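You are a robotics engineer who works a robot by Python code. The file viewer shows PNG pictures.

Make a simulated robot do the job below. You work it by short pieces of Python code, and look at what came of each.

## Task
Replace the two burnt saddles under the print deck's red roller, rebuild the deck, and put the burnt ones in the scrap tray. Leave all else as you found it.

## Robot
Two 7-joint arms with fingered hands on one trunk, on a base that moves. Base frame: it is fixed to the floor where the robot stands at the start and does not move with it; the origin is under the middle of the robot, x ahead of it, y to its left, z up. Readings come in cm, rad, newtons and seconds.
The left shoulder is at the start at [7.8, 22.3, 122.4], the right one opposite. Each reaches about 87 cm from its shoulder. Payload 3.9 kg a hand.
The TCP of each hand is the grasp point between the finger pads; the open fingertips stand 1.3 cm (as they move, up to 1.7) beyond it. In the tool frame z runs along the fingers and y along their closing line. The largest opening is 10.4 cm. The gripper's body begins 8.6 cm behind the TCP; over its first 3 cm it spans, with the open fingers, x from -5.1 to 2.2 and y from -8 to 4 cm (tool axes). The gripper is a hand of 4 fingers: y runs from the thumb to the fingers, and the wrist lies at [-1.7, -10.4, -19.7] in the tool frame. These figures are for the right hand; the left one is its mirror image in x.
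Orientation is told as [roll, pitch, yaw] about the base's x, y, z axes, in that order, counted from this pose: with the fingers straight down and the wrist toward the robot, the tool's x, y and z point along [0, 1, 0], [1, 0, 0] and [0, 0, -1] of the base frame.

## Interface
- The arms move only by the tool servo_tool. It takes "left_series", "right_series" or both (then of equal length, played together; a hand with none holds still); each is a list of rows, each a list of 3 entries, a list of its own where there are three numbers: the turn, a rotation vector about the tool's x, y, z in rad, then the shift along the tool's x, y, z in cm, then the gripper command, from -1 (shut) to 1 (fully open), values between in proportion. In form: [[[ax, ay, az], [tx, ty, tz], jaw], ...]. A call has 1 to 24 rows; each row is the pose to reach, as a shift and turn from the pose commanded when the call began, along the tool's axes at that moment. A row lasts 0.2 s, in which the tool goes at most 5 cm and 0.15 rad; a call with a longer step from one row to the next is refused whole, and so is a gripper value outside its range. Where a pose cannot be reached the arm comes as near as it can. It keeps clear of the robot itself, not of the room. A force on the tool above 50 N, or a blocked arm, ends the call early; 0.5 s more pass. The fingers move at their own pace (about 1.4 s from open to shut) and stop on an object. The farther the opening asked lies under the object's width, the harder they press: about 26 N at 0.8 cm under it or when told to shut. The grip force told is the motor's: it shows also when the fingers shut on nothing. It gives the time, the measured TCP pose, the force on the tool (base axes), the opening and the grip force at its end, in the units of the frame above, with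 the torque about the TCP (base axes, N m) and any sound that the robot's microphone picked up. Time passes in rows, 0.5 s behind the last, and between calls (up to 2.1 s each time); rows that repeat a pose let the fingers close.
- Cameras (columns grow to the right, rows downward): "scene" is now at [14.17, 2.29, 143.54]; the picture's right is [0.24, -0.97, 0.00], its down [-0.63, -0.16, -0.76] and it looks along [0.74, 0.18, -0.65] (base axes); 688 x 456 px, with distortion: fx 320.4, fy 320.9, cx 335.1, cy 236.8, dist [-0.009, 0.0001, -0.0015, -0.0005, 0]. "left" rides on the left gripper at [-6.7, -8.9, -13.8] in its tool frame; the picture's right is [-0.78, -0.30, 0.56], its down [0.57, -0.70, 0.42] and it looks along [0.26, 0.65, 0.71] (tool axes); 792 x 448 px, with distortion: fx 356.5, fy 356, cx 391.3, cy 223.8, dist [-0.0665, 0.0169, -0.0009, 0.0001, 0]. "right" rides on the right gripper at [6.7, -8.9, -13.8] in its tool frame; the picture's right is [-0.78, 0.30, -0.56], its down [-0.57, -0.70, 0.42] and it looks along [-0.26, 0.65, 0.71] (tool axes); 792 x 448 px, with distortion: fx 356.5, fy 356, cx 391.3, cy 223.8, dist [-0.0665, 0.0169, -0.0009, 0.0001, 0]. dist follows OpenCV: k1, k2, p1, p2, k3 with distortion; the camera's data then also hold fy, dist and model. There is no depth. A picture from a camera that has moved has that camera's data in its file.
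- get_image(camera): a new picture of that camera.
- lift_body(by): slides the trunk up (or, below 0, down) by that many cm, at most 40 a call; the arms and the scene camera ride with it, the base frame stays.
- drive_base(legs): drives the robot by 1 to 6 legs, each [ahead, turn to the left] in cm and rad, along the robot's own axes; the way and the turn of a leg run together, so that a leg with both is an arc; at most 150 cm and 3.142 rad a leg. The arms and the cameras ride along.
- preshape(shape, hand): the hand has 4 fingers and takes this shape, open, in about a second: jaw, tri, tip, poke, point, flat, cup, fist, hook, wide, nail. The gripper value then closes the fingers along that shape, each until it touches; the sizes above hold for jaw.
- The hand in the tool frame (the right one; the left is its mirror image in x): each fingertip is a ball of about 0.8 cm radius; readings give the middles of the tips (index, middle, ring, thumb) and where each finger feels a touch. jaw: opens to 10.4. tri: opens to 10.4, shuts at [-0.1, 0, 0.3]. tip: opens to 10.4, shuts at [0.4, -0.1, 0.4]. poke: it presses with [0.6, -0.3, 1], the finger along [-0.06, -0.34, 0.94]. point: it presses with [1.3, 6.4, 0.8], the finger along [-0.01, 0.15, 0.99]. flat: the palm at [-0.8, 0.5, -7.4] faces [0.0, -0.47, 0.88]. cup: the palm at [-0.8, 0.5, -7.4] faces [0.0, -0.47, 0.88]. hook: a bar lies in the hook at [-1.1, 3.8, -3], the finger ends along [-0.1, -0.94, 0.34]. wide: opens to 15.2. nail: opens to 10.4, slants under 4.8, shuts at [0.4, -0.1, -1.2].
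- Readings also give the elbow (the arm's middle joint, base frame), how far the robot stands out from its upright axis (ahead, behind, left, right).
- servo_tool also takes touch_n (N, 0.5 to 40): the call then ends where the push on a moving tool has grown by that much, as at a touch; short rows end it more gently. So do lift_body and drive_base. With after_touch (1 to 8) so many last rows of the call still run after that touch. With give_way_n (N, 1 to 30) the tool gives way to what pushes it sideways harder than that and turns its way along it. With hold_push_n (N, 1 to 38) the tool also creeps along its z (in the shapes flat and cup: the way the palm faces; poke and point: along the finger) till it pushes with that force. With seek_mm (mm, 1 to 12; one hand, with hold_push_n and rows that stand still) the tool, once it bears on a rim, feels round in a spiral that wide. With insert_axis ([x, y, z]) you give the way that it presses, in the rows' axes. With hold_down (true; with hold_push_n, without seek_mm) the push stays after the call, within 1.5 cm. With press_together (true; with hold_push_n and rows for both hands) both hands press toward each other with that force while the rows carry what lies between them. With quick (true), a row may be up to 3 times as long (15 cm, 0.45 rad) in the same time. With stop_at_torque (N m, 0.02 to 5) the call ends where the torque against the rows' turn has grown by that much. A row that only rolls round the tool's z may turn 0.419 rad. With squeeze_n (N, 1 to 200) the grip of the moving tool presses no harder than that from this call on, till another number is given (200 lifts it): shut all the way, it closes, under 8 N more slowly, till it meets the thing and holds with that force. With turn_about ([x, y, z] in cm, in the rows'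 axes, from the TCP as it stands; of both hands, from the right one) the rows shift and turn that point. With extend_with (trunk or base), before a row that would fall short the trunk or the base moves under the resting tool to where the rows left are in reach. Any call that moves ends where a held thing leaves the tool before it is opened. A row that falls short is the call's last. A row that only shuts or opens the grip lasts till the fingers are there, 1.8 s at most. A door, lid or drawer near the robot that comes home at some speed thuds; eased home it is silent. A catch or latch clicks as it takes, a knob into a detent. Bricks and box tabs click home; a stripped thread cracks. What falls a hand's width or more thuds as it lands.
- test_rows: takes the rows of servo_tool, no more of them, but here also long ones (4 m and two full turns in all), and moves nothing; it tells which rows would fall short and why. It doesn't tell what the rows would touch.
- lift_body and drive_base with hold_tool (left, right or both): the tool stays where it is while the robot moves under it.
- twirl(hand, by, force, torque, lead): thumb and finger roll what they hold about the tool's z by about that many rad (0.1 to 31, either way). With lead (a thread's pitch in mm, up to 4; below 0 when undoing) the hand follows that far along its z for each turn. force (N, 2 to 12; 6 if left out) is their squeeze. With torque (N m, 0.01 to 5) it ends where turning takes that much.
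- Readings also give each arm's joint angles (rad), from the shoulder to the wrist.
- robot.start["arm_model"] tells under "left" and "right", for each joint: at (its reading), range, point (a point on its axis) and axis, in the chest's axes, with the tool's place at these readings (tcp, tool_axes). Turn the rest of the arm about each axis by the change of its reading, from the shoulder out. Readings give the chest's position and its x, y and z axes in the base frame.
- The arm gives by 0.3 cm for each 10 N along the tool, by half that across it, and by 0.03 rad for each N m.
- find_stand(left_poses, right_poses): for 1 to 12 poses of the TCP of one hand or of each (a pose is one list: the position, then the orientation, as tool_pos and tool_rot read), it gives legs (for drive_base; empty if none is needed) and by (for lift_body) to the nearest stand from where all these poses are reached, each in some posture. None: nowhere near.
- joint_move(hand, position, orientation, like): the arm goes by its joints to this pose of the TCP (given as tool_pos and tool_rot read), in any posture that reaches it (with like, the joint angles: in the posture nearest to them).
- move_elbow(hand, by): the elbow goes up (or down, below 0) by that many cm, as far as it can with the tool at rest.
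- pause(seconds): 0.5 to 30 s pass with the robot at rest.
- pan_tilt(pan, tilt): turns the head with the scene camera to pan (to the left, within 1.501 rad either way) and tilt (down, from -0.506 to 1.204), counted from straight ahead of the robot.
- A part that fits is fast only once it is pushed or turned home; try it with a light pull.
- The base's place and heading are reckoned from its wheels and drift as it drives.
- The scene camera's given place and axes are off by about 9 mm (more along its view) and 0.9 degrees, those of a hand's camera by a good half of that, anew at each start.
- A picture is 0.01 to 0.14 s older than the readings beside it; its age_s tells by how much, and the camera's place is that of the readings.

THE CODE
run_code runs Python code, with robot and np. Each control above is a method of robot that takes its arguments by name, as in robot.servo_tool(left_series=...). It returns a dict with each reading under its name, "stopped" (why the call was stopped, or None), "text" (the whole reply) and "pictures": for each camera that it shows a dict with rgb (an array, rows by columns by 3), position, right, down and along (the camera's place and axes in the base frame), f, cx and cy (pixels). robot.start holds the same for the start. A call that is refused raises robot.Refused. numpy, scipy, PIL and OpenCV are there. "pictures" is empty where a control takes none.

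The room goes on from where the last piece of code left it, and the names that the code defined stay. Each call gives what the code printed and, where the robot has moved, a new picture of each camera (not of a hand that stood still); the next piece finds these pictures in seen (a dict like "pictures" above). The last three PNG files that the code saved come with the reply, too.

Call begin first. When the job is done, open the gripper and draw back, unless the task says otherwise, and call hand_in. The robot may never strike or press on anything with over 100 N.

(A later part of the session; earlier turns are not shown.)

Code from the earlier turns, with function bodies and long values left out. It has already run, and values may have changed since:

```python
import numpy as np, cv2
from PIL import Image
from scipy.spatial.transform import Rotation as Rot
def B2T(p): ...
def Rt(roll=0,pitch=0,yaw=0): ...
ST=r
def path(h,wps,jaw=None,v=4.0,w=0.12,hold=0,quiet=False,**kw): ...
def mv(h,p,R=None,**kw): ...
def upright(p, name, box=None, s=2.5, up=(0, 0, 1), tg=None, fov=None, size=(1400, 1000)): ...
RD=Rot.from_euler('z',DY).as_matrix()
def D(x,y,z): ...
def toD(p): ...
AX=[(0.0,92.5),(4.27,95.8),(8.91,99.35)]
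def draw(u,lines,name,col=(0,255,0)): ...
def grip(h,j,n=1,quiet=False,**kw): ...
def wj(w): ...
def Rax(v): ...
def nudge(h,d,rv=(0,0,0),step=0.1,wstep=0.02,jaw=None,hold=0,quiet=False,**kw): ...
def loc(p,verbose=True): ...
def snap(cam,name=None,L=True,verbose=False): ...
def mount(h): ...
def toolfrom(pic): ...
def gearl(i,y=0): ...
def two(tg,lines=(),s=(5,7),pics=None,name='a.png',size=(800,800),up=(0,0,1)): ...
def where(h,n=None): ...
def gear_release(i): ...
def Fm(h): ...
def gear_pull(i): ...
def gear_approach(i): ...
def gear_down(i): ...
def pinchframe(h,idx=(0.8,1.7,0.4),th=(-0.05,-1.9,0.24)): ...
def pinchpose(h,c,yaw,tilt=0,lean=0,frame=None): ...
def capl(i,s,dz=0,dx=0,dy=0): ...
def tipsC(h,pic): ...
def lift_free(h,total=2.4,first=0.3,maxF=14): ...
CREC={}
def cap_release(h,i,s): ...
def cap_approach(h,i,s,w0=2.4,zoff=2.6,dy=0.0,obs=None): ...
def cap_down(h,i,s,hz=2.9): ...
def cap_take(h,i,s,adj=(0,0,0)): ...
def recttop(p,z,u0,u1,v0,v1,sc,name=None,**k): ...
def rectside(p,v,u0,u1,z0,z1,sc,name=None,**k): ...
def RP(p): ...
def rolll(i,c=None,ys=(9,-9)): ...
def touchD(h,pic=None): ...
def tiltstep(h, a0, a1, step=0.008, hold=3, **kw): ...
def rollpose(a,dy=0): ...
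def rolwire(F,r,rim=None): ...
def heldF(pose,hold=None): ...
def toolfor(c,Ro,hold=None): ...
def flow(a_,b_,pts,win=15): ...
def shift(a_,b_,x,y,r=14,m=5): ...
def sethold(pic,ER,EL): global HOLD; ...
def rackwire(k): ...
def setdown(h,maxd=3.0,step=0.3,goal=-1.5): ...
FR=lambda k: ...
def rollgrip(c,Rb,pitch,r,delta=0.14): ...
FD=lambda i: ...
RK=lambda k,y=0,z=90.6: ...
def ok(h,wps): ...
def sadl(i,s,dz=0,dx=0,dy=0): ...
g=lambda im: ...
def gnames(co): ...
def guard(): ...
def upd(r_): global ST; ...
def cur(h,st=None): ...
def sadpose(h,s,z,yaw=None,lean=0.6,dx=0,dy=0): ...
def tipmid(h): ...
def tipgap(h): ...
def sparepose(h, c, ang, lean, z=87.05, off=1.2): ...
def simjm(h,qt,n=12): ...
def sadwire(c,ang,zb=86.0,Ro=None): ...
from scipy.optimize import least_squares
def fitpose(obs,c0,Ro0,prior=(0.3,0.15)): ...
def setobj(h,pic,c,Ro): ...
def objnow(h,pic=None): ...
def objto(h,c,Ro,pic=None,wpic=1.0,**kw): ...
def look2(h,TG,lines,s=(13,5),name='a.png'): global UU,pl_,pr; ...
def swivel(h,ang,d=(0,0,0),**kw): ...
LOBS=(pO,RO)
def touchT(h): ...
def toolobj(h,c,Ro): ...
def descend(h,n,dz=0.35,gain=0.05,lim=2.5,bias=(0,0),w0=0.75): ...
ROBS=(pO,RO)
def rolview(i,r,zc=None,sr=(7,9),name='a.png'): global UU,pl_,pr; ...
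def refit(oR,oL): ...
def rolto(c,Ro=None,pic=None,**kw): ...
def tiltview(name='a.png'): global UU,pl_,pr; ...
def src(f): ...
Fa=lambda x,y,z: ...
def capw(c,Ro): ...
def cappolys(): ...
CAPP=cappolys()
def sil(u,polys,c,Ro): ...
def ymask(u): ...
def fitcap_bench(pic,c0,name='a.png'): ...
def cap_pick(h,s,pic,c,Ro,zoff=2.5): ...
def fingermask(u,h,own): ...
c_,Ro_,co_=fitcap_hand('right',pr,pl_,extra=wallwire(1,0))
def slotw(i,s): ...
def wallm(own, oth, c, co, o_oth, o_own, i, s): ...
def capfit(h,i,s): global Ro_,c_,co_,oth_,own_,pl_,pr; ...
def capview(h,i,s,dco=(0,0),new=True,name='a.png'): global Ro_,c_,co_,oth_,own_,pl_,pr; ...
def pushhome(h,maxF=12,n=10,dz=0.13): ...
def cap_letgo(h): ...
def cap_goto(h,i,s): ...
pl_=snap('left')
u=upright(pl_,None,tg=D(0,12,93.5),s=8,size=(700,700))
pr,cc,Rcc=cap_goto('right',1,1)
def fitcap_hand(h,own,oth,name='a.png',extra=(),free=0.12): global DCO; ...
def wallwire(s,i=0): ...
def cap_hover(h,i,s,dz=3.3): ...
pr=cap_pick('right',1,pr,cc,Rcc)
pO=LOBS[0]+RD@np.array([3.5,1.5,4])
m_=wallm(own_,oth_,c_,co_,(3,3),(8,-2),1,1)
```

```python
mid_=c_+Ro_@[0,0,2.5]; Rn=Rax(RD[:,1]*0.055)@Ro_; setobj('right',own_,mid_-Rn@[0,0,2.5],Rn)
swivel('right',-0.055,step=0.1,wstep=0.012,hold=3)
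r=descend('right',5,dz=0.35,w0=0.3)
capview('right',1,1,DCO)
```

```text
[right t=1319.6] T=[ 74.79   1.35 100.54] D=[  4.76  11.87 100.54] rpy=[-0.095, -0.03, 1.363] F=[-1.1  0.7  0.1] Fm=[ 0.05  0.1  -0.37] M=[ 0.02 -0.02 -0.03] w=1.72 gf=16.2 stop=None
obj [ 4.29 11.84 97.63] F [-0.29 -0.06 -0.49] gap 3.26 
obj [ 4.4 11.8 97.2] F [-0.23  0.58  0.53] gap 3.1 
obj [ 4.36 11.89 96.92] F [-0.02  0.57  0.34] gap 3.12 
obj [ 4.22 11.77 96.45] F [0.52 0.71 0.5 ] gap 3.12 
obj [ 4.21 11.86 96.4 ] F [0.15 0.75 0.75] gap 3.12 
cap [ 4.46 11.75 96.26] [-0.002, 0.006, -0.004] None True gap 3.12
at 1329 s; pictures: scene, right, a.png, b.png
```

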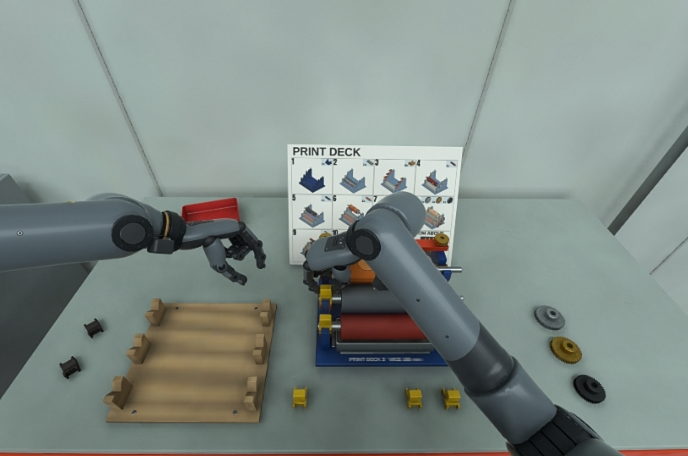

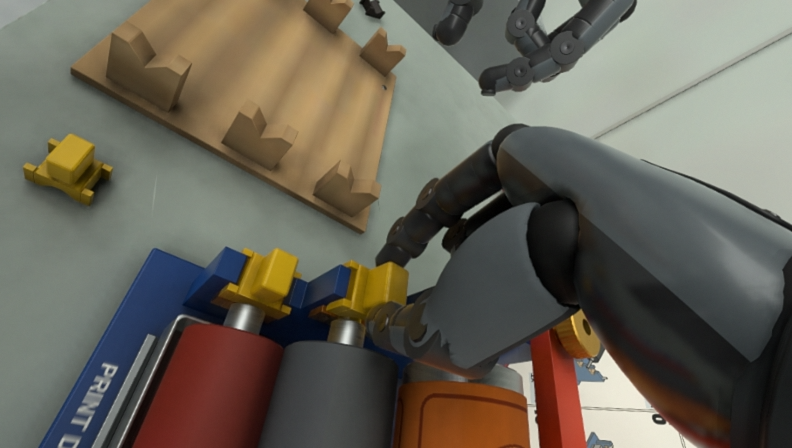

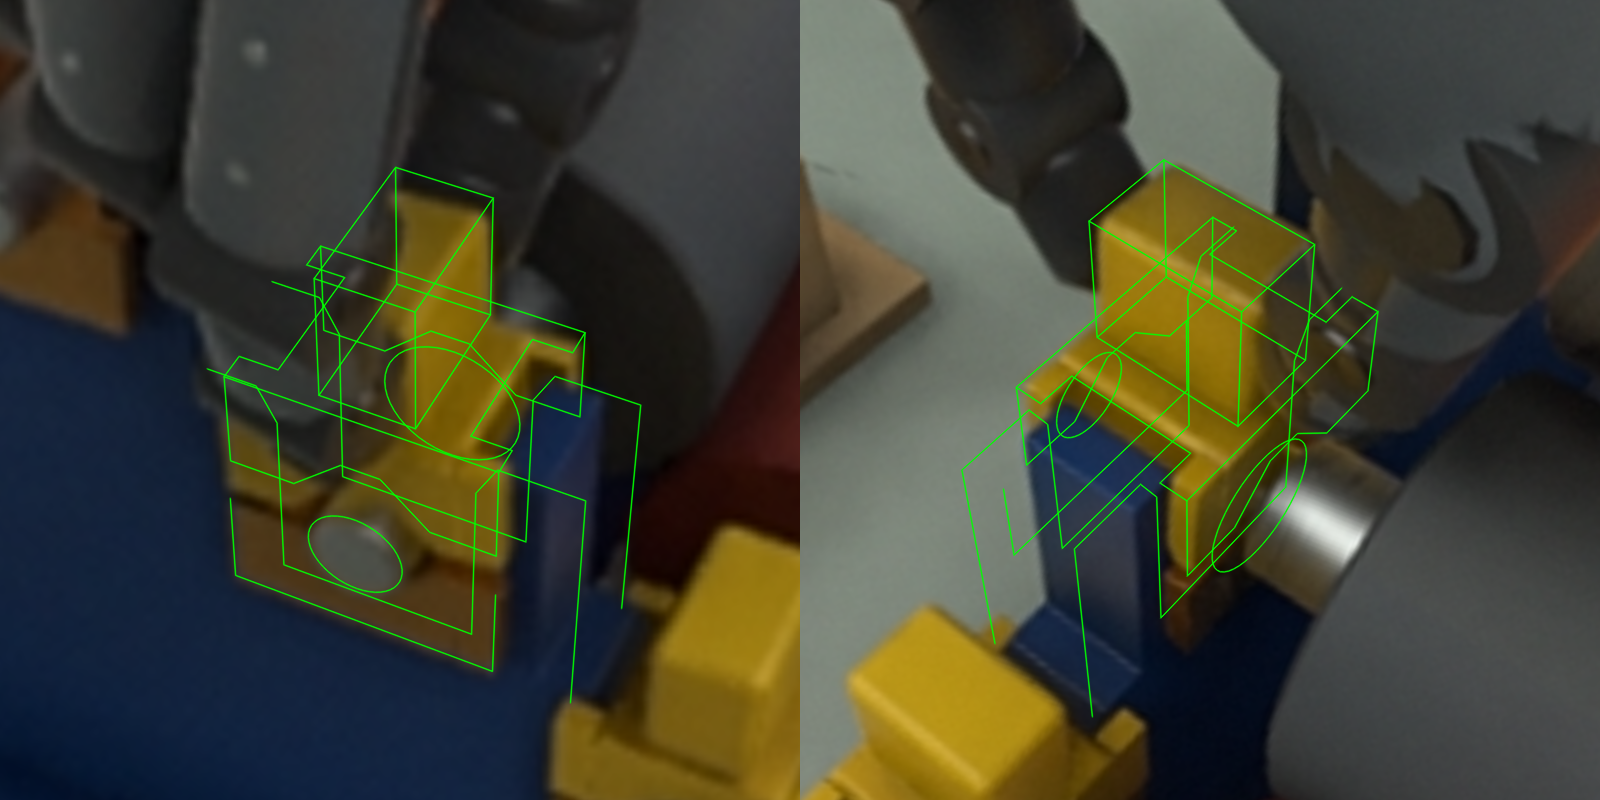

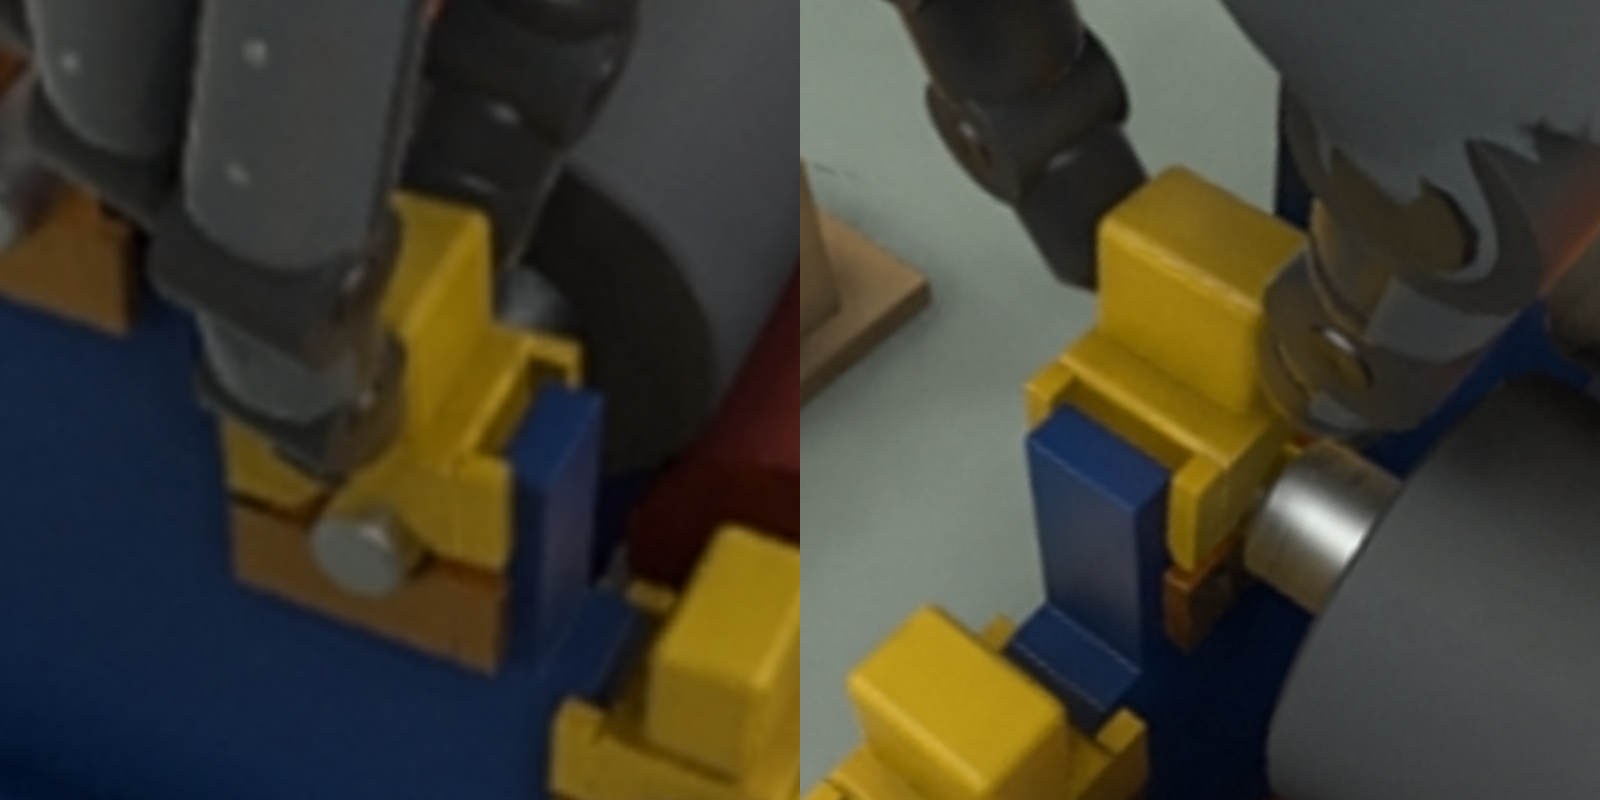

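```python
def cap_letgo(h):
    nudge(h,(0,0,float(Fm(h)[2])*0.06),step=0.1,hold=3,quiet=True); z0=cur(h)[0][2]; up=0
    for k in range(5):
        f_=Fm(h); print('pull',f_.round(1),toD(objnow(h)[0]))
        if f_[2]<-1.5: break
        nudge(h,(0,0,0.1),step=0.05,hold=3,quiet=True)
    nudge(h,(0,0,-0.25),step=0.06,hold=3)
    grip(h,wj(2.7),n=3,quiet=True); nudge(h,(0,0,4),step=0.5,touch_n=4,hold=1)
assert pushhome('right')
cap_letgo('right')
pl_=snap('left'); u=upright(pl_,None,tg=D(2.5,12,95.5),s=6,size=(900,700)); Image.fromarray(u['rgb']).save('a.png')
pr,cc,Rcc=cap_goto('right',2,1)
```

```text
obj [ 4.3  11.89 96.04] F [-0.3  1.   0.7] gap 3.26
obj [ 4.28 11.92 96.  ] F [-0.8  1.   1.7] gap 3.19
   >> heard: snap
obj [ 4.19 11.92 95.93] F [-1.  -0.7  4.3] gap 3.19
obj [ 4.2  11.93 95.91] F [-2.2 -0.7  5.9] gap 3.19
obj [ 4.18 11.93 95.89] F [-0.7 -1.5  8. ] gap 3.19
pull [-2.1 -0.2 -1.4] [ 4.22 11.93 95.97]
pull [-1.7 -0.4 -2.3] [ 4.2  11.92 95.98]
[right t=1339.8] T=[74.75  1.47 98.65] D=[ 4.72 11.99 98.65] rpy=[-0.097, -0.03, 1.359] F=[-1.7  0.7  2.8] Fm=[-2.39 -0.57  1.99] M=[-0.01  0.   -0.03] w=1.65 gf=15.7 stop=None
[right t=1343.4] T=[ 74.67   1.45 102.5 ] D=[  4.64  11.97 102.5 ] rpy=[-0.097, -0.03, 1.361] F=[-0.2 -0.7  0.5] M=[-0.02 -0.    0.02] w=2.51 gf=0.1 stop=None
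[right t=1345.7] T=[59.07  5.8  92.7 ] D=[-10.92  16.45  92.7 ] rpy=[-0.128, 0.035, 1.351] F=[-0.9  0.2 -1.2] Fm=[ 0.11  0.04 -0.18] M=[-0.03  0.01 -0.01] w=2.51 gf=0.1 stop=None
[0.175, 0.342, -0.918, 2.215, 0.4, -1.389, -0.253] [ 36.03 -29.62 101.14]
cap [58.745, 5.843, 0.015] 1229
at 1346 s; pictures: scene, right, a.png, b.png
```

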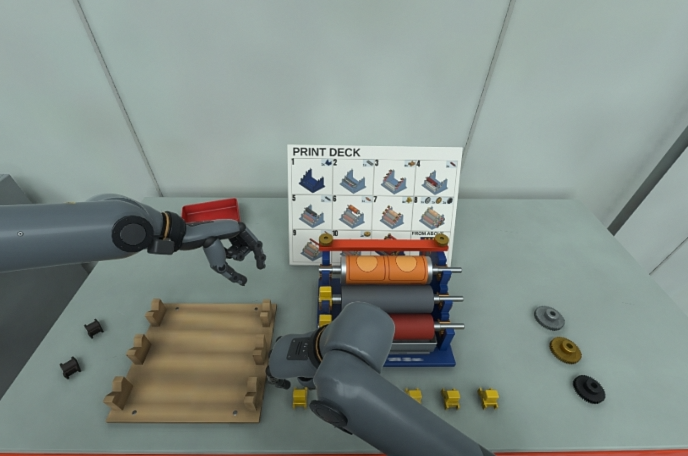

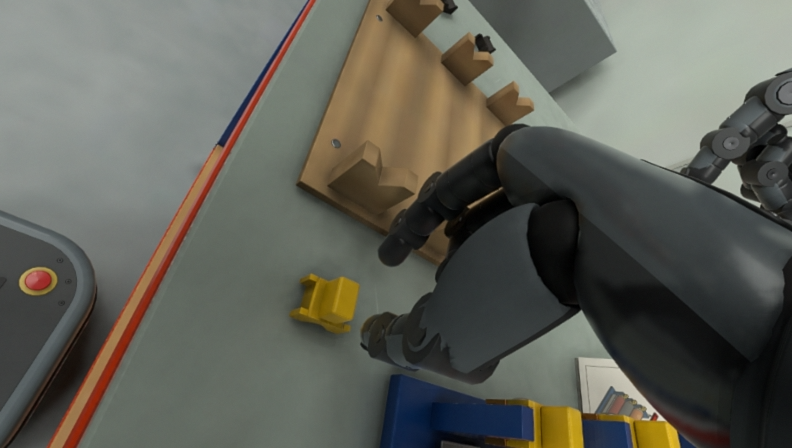

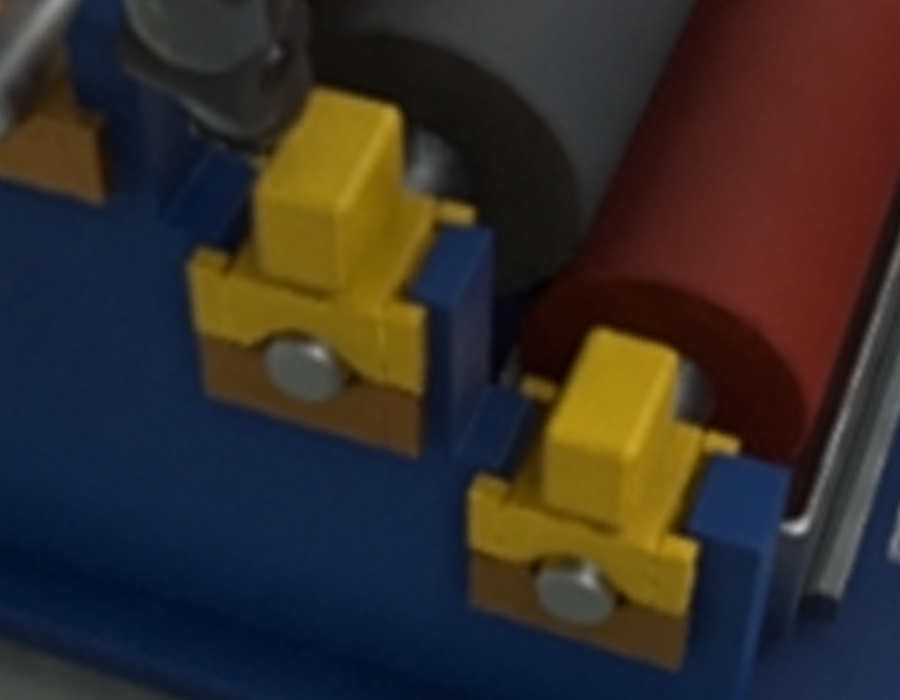

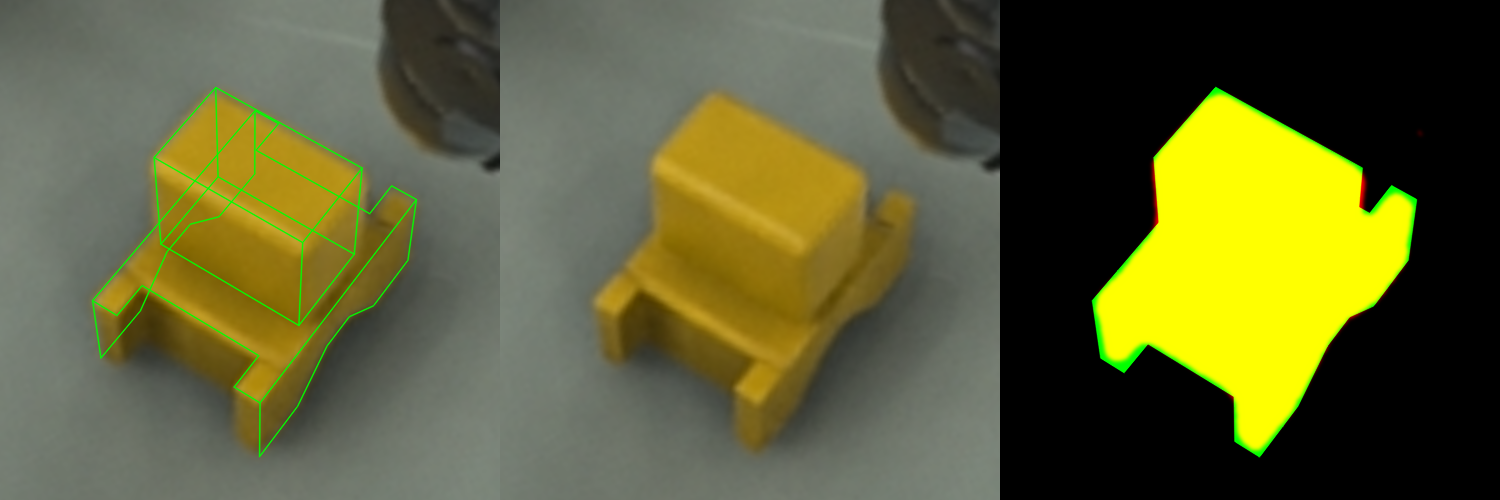

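```python
exec(src(fitcap_hand).replace("x[3:6]/0.1,","x[3:6]/np.array([0.02,0.004,0.03]),"))
pr=cap_pick('right',1,pr,cc,Rcc); assert tipgap('right')>2.9
pO=LOBS[0]+RD@np.array([7.5,1.5,7]); assert ok('left',[(pO,LOBS[1])]); mv('left',pO,LOBS[1],v=2.5,hold=1)
cap_hover('right',2,1)
```

```text
e [-0.16  0.07 -3.99] [ 0.01 -0.    0.01]
tips [58.56  8.01 88.3 ] [58.6   3.68 88.6 ] err [0.17 0.   0.05] None
[right t=1353.9] T=[59.08  6.01 89.07] D=[-10.91  16.66  89.07] rpy=[-0.134, 0.025, 1.358] F=[ 0.3  0.5 -0.1] Fm=[ 0.2   0.12 -0.1 ] M=[0.   0.   0.05] w=1.55 gf=15.9 stop=None
   tips [[0.84, 1.45, 0.39], [-1.09, -0.16, -5.65], [-3.01, -0.47, -6.37], [-0.18, -1.77, 0.21]]
gap 3.38248429412466 [[0.56, 0.98, 0.5], None, None, [-0.04, -1.14, 0.24]]
[right t=1356.6] T=[59.17  5.87 92.02] D=[-10.82  16.52  92.02] rpy=[-0.134, 0.025, 1.358] F=[ 0.  -0.3 -0.2] Fm=[-0.    0.1  -0.26] M=[0.03 0.   0.  ] w=1.62 gf=16.2 stop=None
gap 3.2822705555758196
[left t=1357.7] T=[ 78.39  15.19 107.51] D=[  8.48  25.68 107.51] rpy=[-0.438, -0.11, -0.579] F=[ 0.3 -1.1  0.6] M=[ 0.04  0.01 -0.01] w=2.44 gf=0.1 stop=None
[right t=1373.0] T=[ 79.32   1.86 105.72] D=[  9.3   12.34 105.72] rpy=[-0.134, 0.025, 1.358] F=[ 0.3 -0.2 -0.7] Fm=[ 0.41 -0.23 -0.28] M=[ 0.03 -0.02 -0.03] w=1.37 gf=15.7 stop=None
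3.1679330801012826 [0.714, 0.265, -0.475, 1.772, 0.866, -1.566, -0.464] [ 51.23 -25.89 108.85]
fit [0.131, 0.058, -0.038, -0.084, -0.015, 0.03, 0.096, -0.014] 115.1 | cap [  8.96  12.15 102.6 ] [-0.083, -0.013, 0.038] True True
at 1373 s; pictures: scene, right, left, a.png, m.png
```

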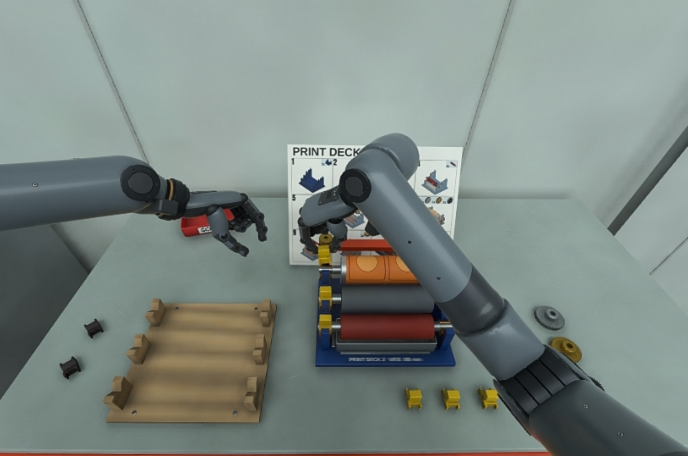

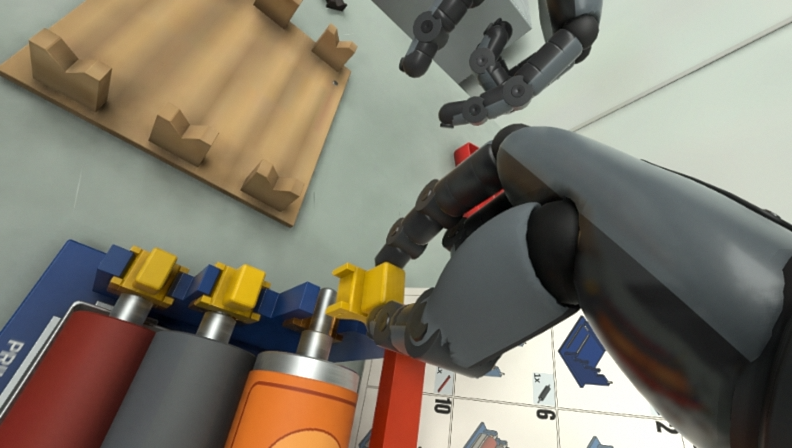

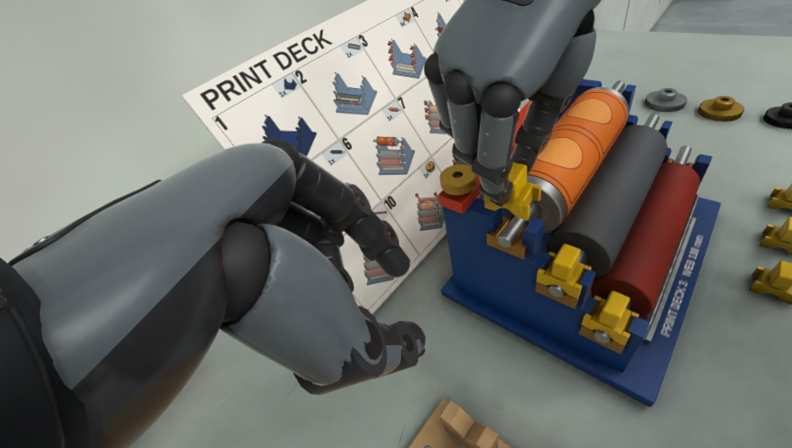

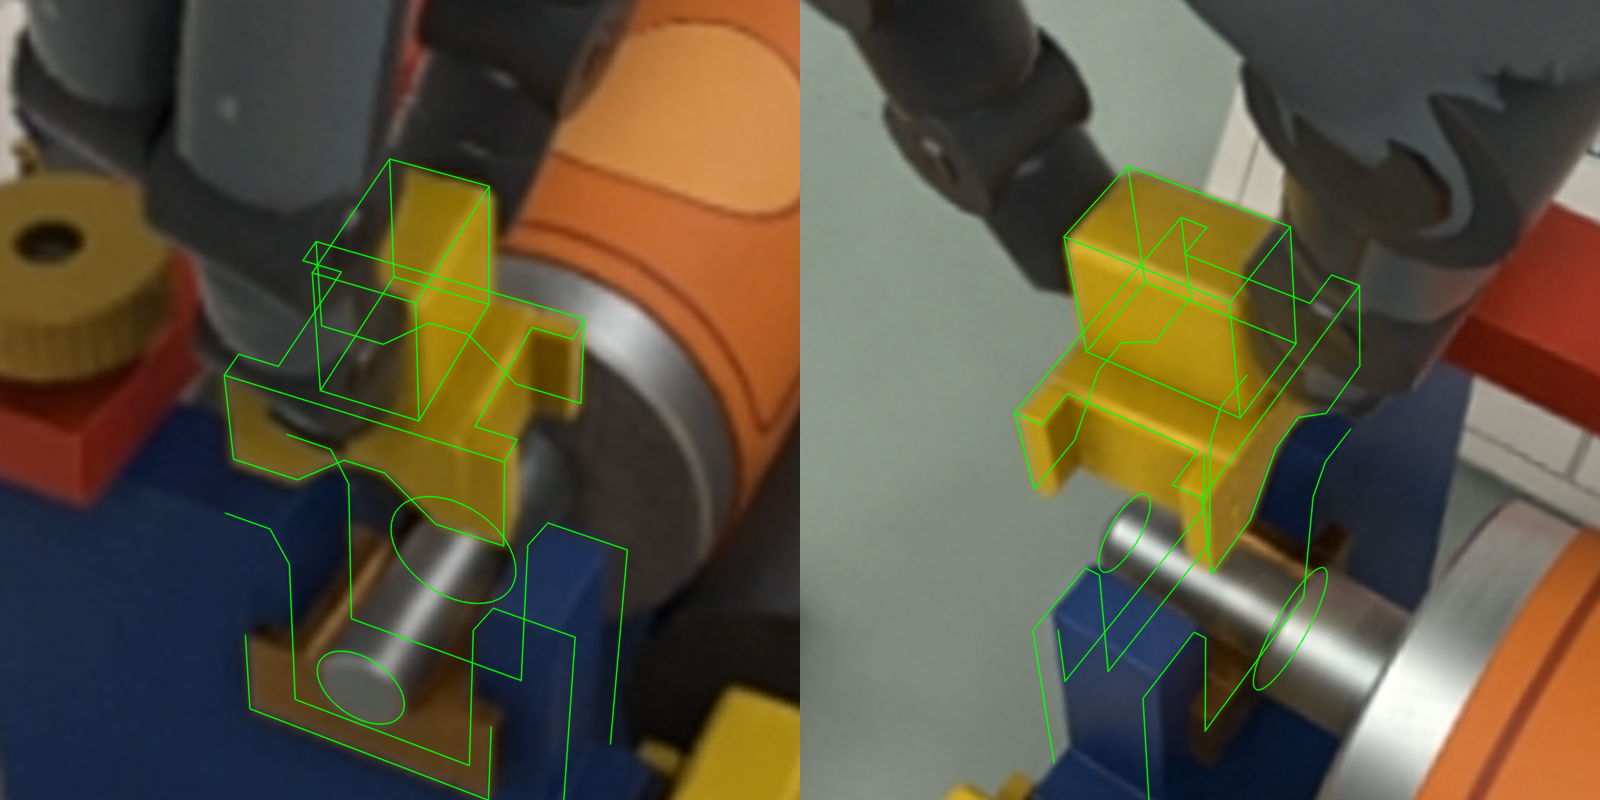

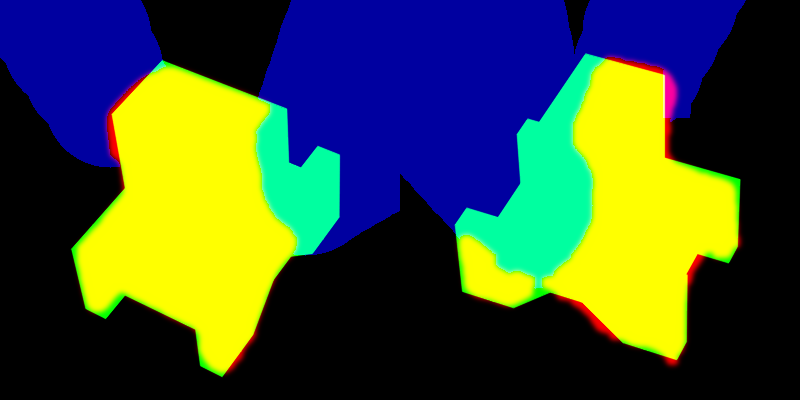

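```python
m_=wallm(own_,oth_,c_,co_,(2,0),(3,-2),2,1)
objto('right',D(8.91,12,99.35+2.1)+m_,RD,own_,step=0.12,wstep=0.012,hold=3,touch_n=3)
capview('right',2,1,DCO)
```

```text
m [ 0.07  0.01 -0.04] res [ 0. -0. -0. -0.]
[right t=1376.0] T=[ 79.54   1.43 104.27] D=[  9.52  11.91 104.27] rpy=[-0.097, -0.046, 1.319] F=[ 0.4 -0.2 -0.4] Fm=[-0.01 -0.01  0.06] M=[-0.04 -0.01 -0.01] w=1.37 gf=16.3 stop=None
cap [  9.12  12.01 101.24] [-0.005, 0.002, -0.002] True True gap 3.17
at 1376 s; pictures: scene, right, a.png, b.png
```

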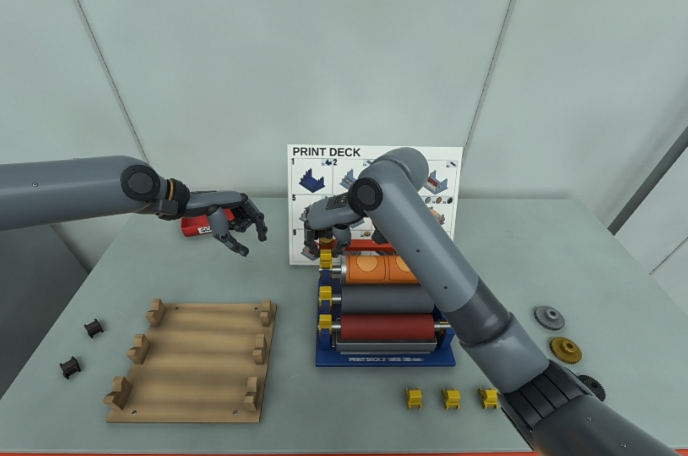

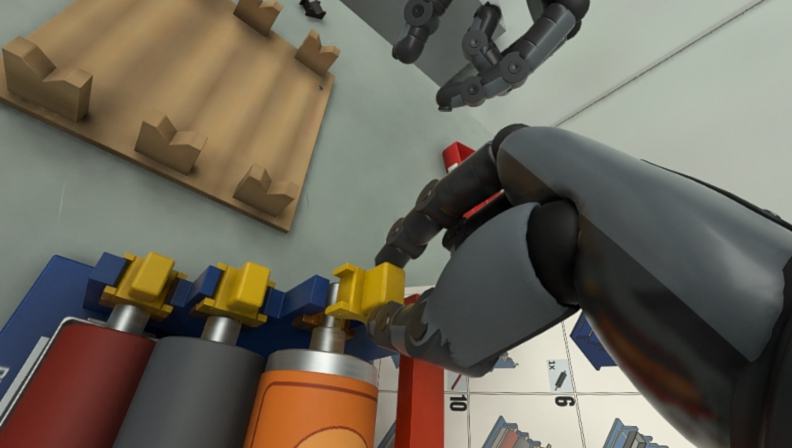

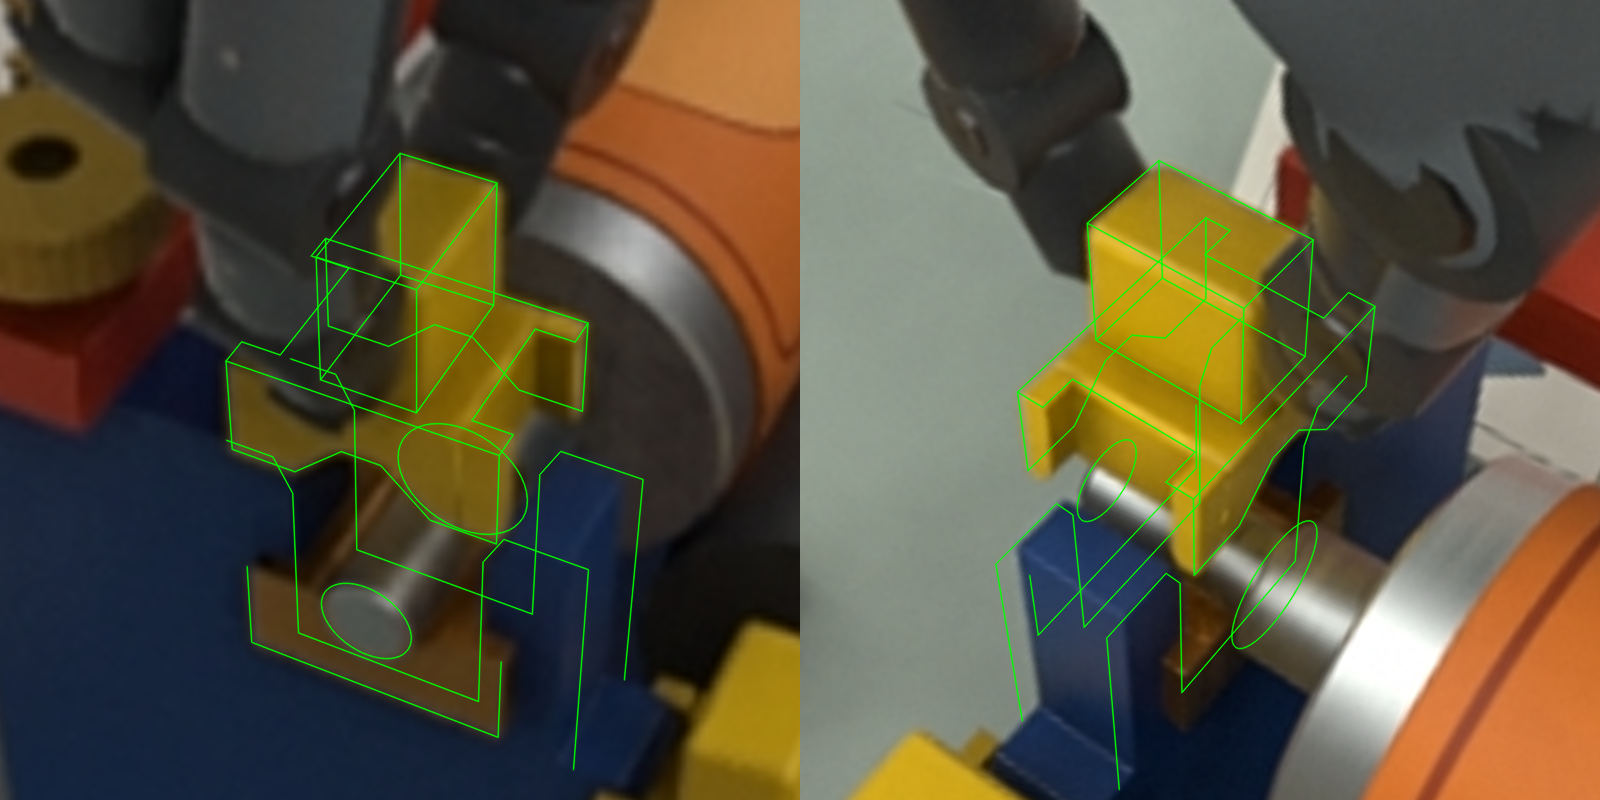

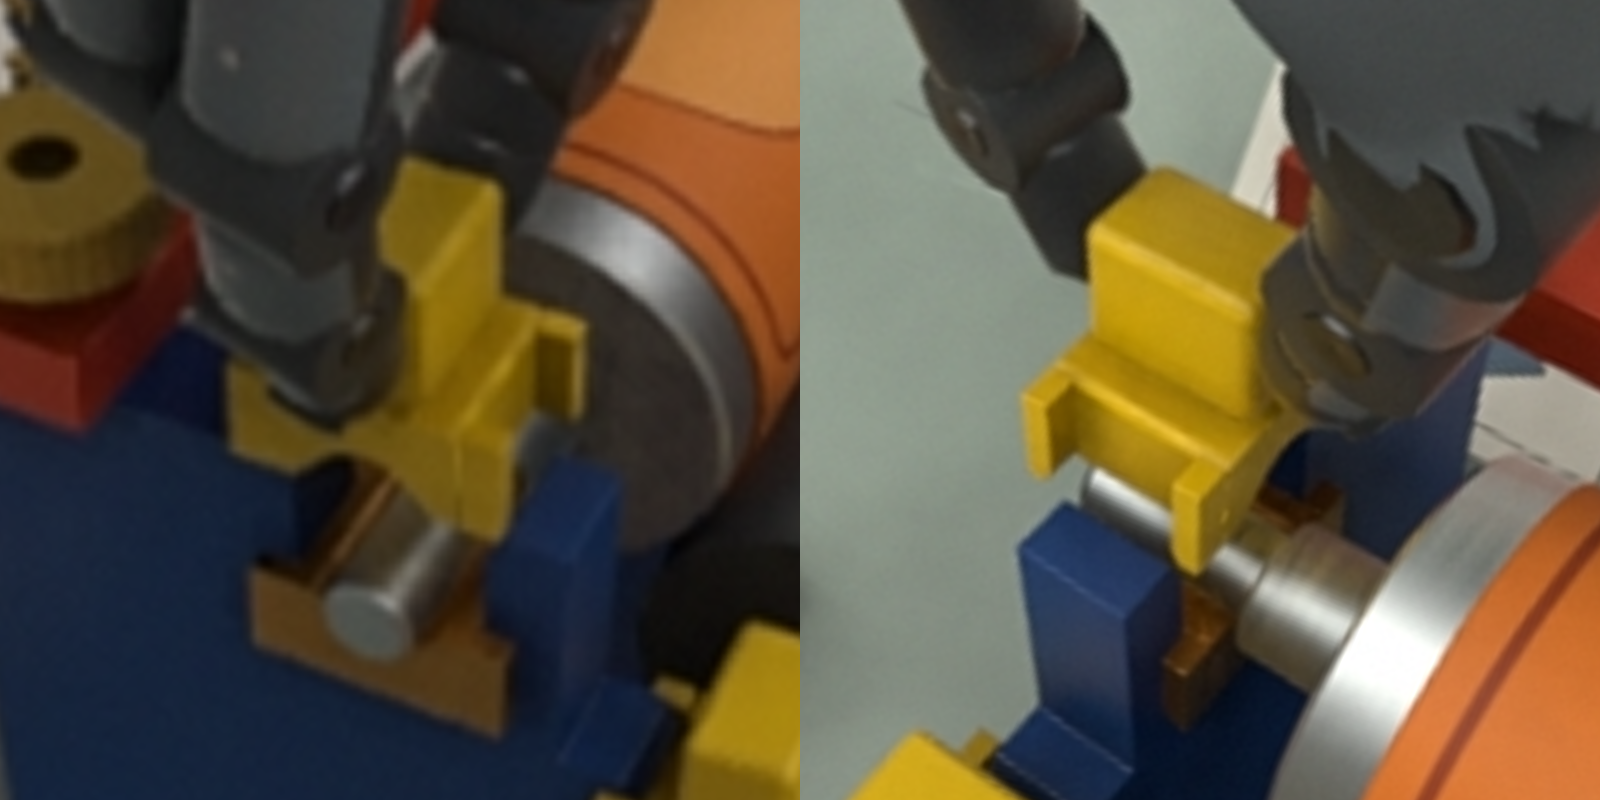

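```python
r=descend('right',4,dz=0.35,w0=0.3,bias=(-0.1,-0.02))
capview('right',2,1,DCO)
```

```text
obj [  9.06  11.88 101.05] F [ 0.17 -0.12 -0.35] gap 3.31 
obj [  9.05  11.86 100.59] F [0.04 1.4  0.89] gap 3.29 
obj [  9.07  11.98 100.19] F [ 0.   -0.17 -0.46] gap 3.32 
obj [ 9.01 11.99 99.99] F [-0.21 -0.05 -0.03] gap 3.32 
cap [ 8.96 11.97 99.98] [-0.004, 0.003, 0.0] True True gap 3.32
at 1384 s; pictures: scene, right, a.png, b.png
```

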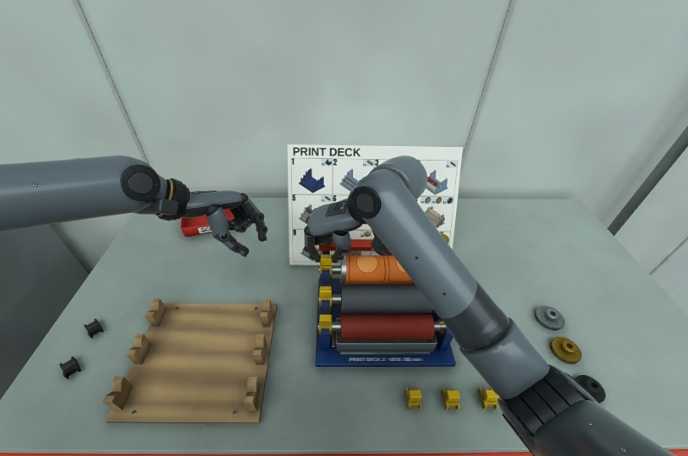

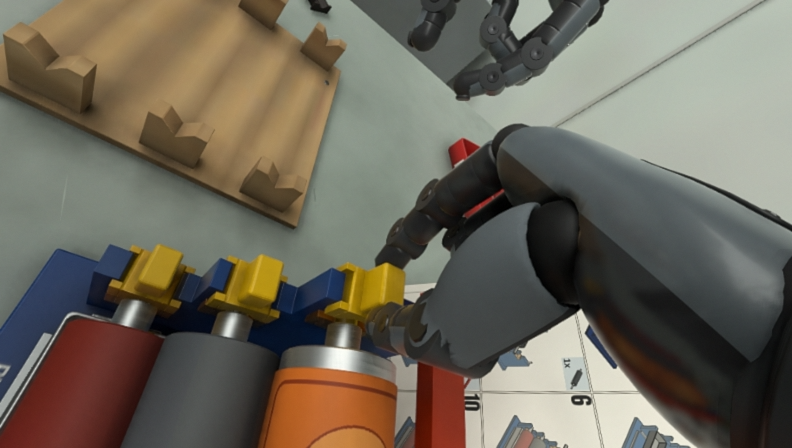

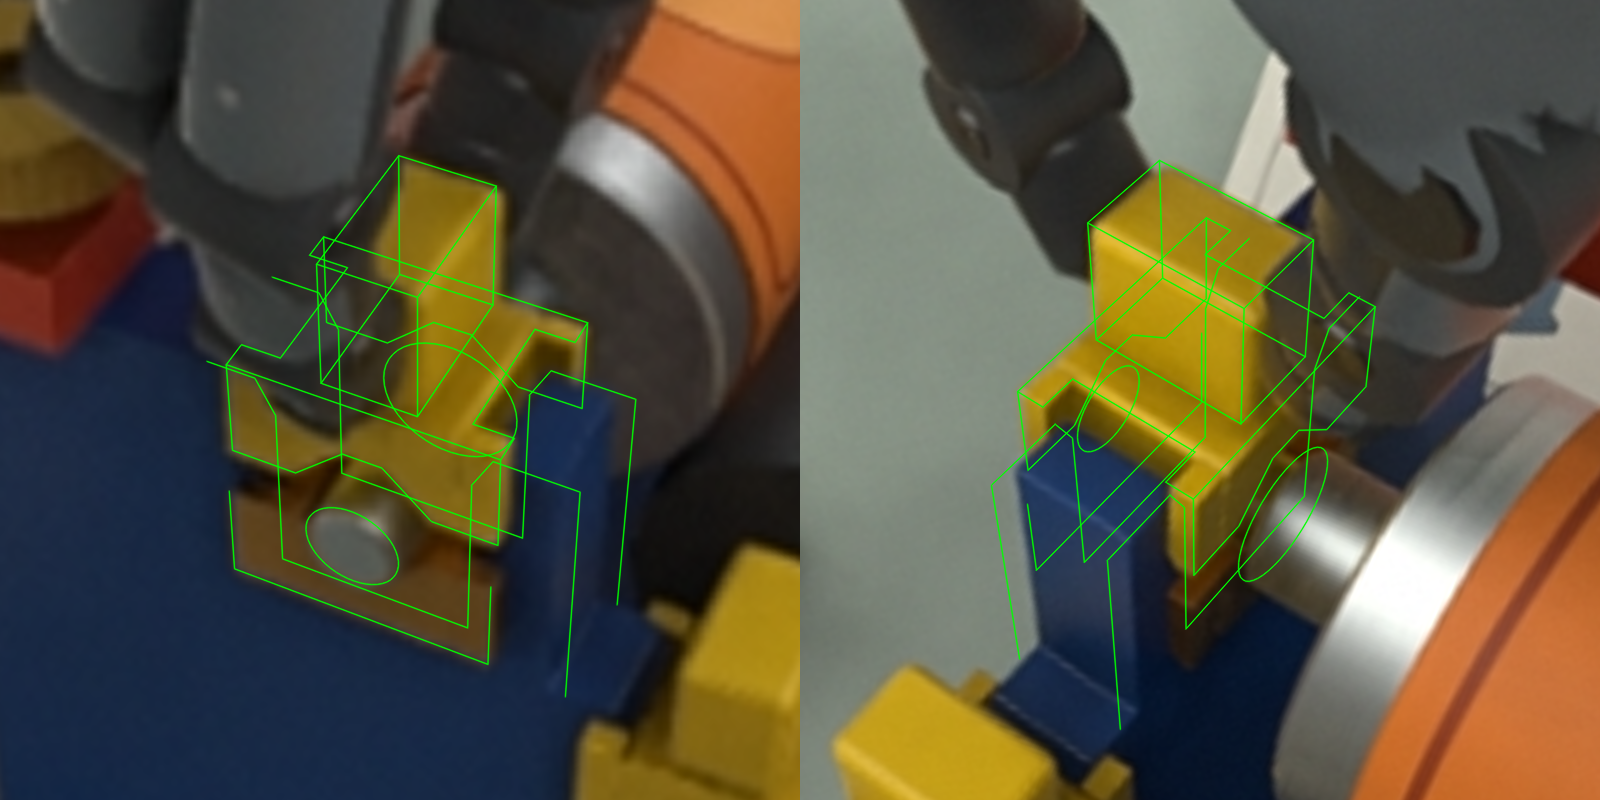

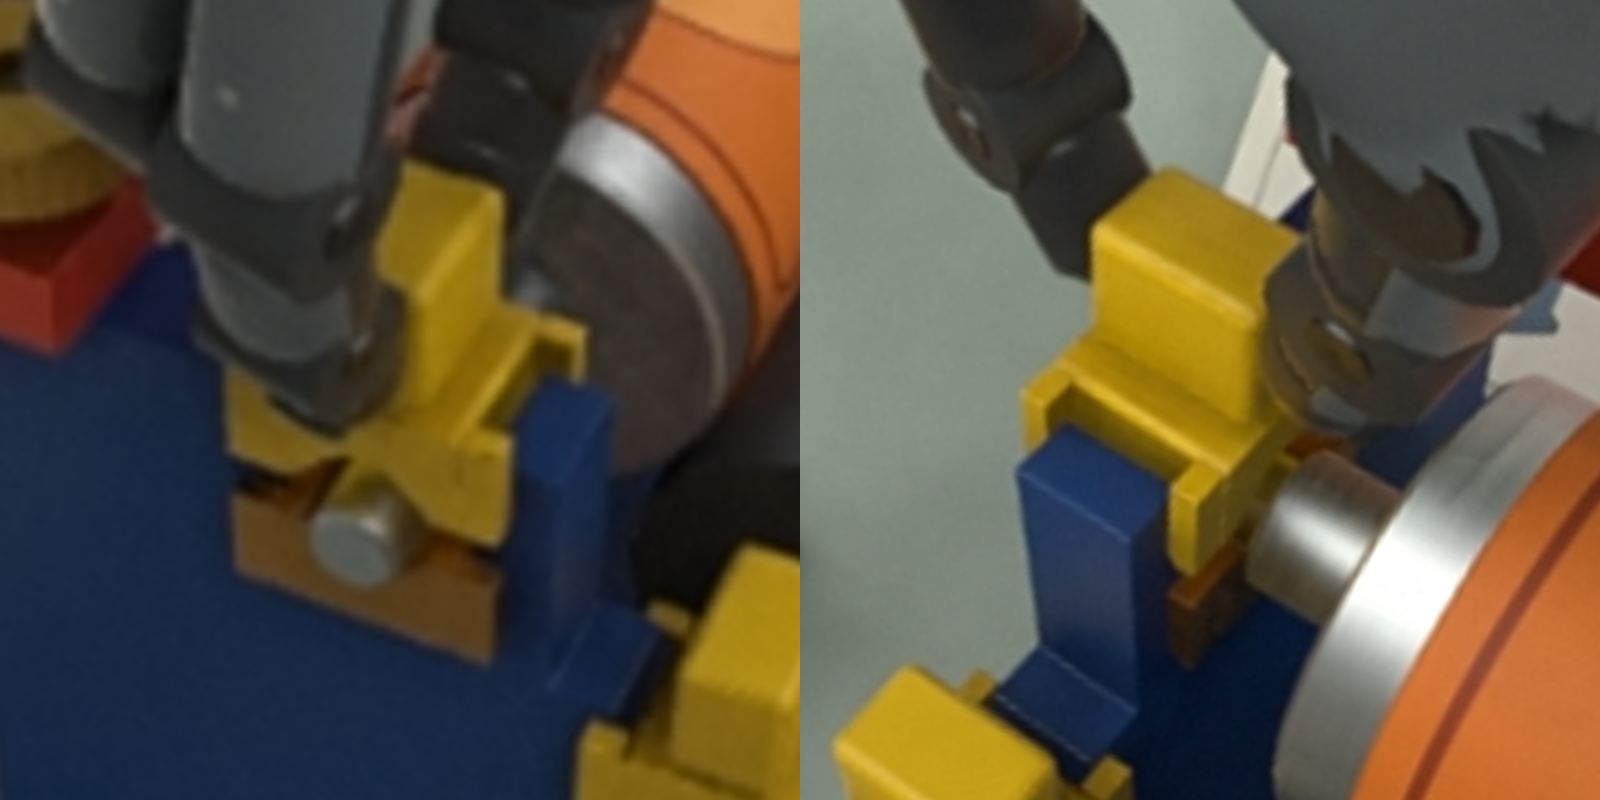

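```python
descend('right',1,dz=0.3,w0=0.3)
assert pushhome('right')
cap_letgo('right')
p0_,Rc_=cur('right')
pO=ROBS[0]+RD@np.array([0,-1.5,2.5])
W=[(p0_+[-2,0,5],None),(D(2,-8,113),Rt(0,0,1.0)),(pO+[0,-2,8],ROBS[1]),(pO,ROBS[1])]
assert ok('right',W); path('right',W,v=3,w=0.09,hold=2); print(ST['right_joint angles'],B2T(ST['right_elbow']))
pl_=snap('left','l26'); pr=where('right','r26')
two(D(4.3,12,97),s=(5,3.2),pics=(pl_,pr),size=(900,800))
```

```text
obj [ 8.88 11.87 99.74] F [ 0.46 -0.14 -0.37] gap 3.32 
obj [ 9.05 12.02 99.54] F [-0.1  0.3 -0.3] gap 3.32
obj [ 9.02 11.88 99.46] F [-0.1  0.3  0.7] gap 3.32
   >> heard: snap
obj [ 9.02 11.91 99.45] F [-0.2  0.6  2.5] gap 3.16
obj [ 9.01 11.9  99.42] F [0.6 1.3 5.5] gap 3.16
obj [ 9.05 12.15 99.28] F [ 0.6 -0.2  7.9] gap 3.29
pull [-0.4  0.  -1.2] [ 9.03 11.99 99.46]
pull [-1.4 -0.2 -4.2] [ 9.05 11.99 99.48]
[right t=1396.5] T=[ 79.44   1.46 102.48] D=[  9.41  11.94 102.48] rpy=[-0.097, -0.053, 1.317] F=[0.9 0.6 2.2] Fm=[-0.7  -0.15  1.52] M=[-0.04 -0.04  0.  ] w=1.57 gf=15.9 stop=None
[right t=1400.3] T=[ 79.44   1.34 106.37] D=[  9.41  11.82 106.37] rpy=[-0.097, -0.053, 1.318] F=[-0.4 -0.9  0.1] M=[-0.02  0.01  0.01] w=2.47 gf=0.1 stop=None
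[right t=1404.7] T=[ 71.55 -35.75 101.28] D=[  1.2  -25.21 101.28] rpy=[0.464, -0.154, 0.587] F=[ 0.1 -0.3  0.5] Fm=[ 0.4   0.15 -0.39] M=[-0.02 -0.01 -0.02] w=2.47 gf=0.1 stop=None
[0.103, 0.635, 0.387, 1.785, 1.459, -1.627, -0.38] [ 34.76 -40.17 106.23]
   cam* D=[  1.25 -25.16 101.16] rpy=[0.463, -0.154, 0.588]
at 1405 s; pictures: scene, right, a.png
```

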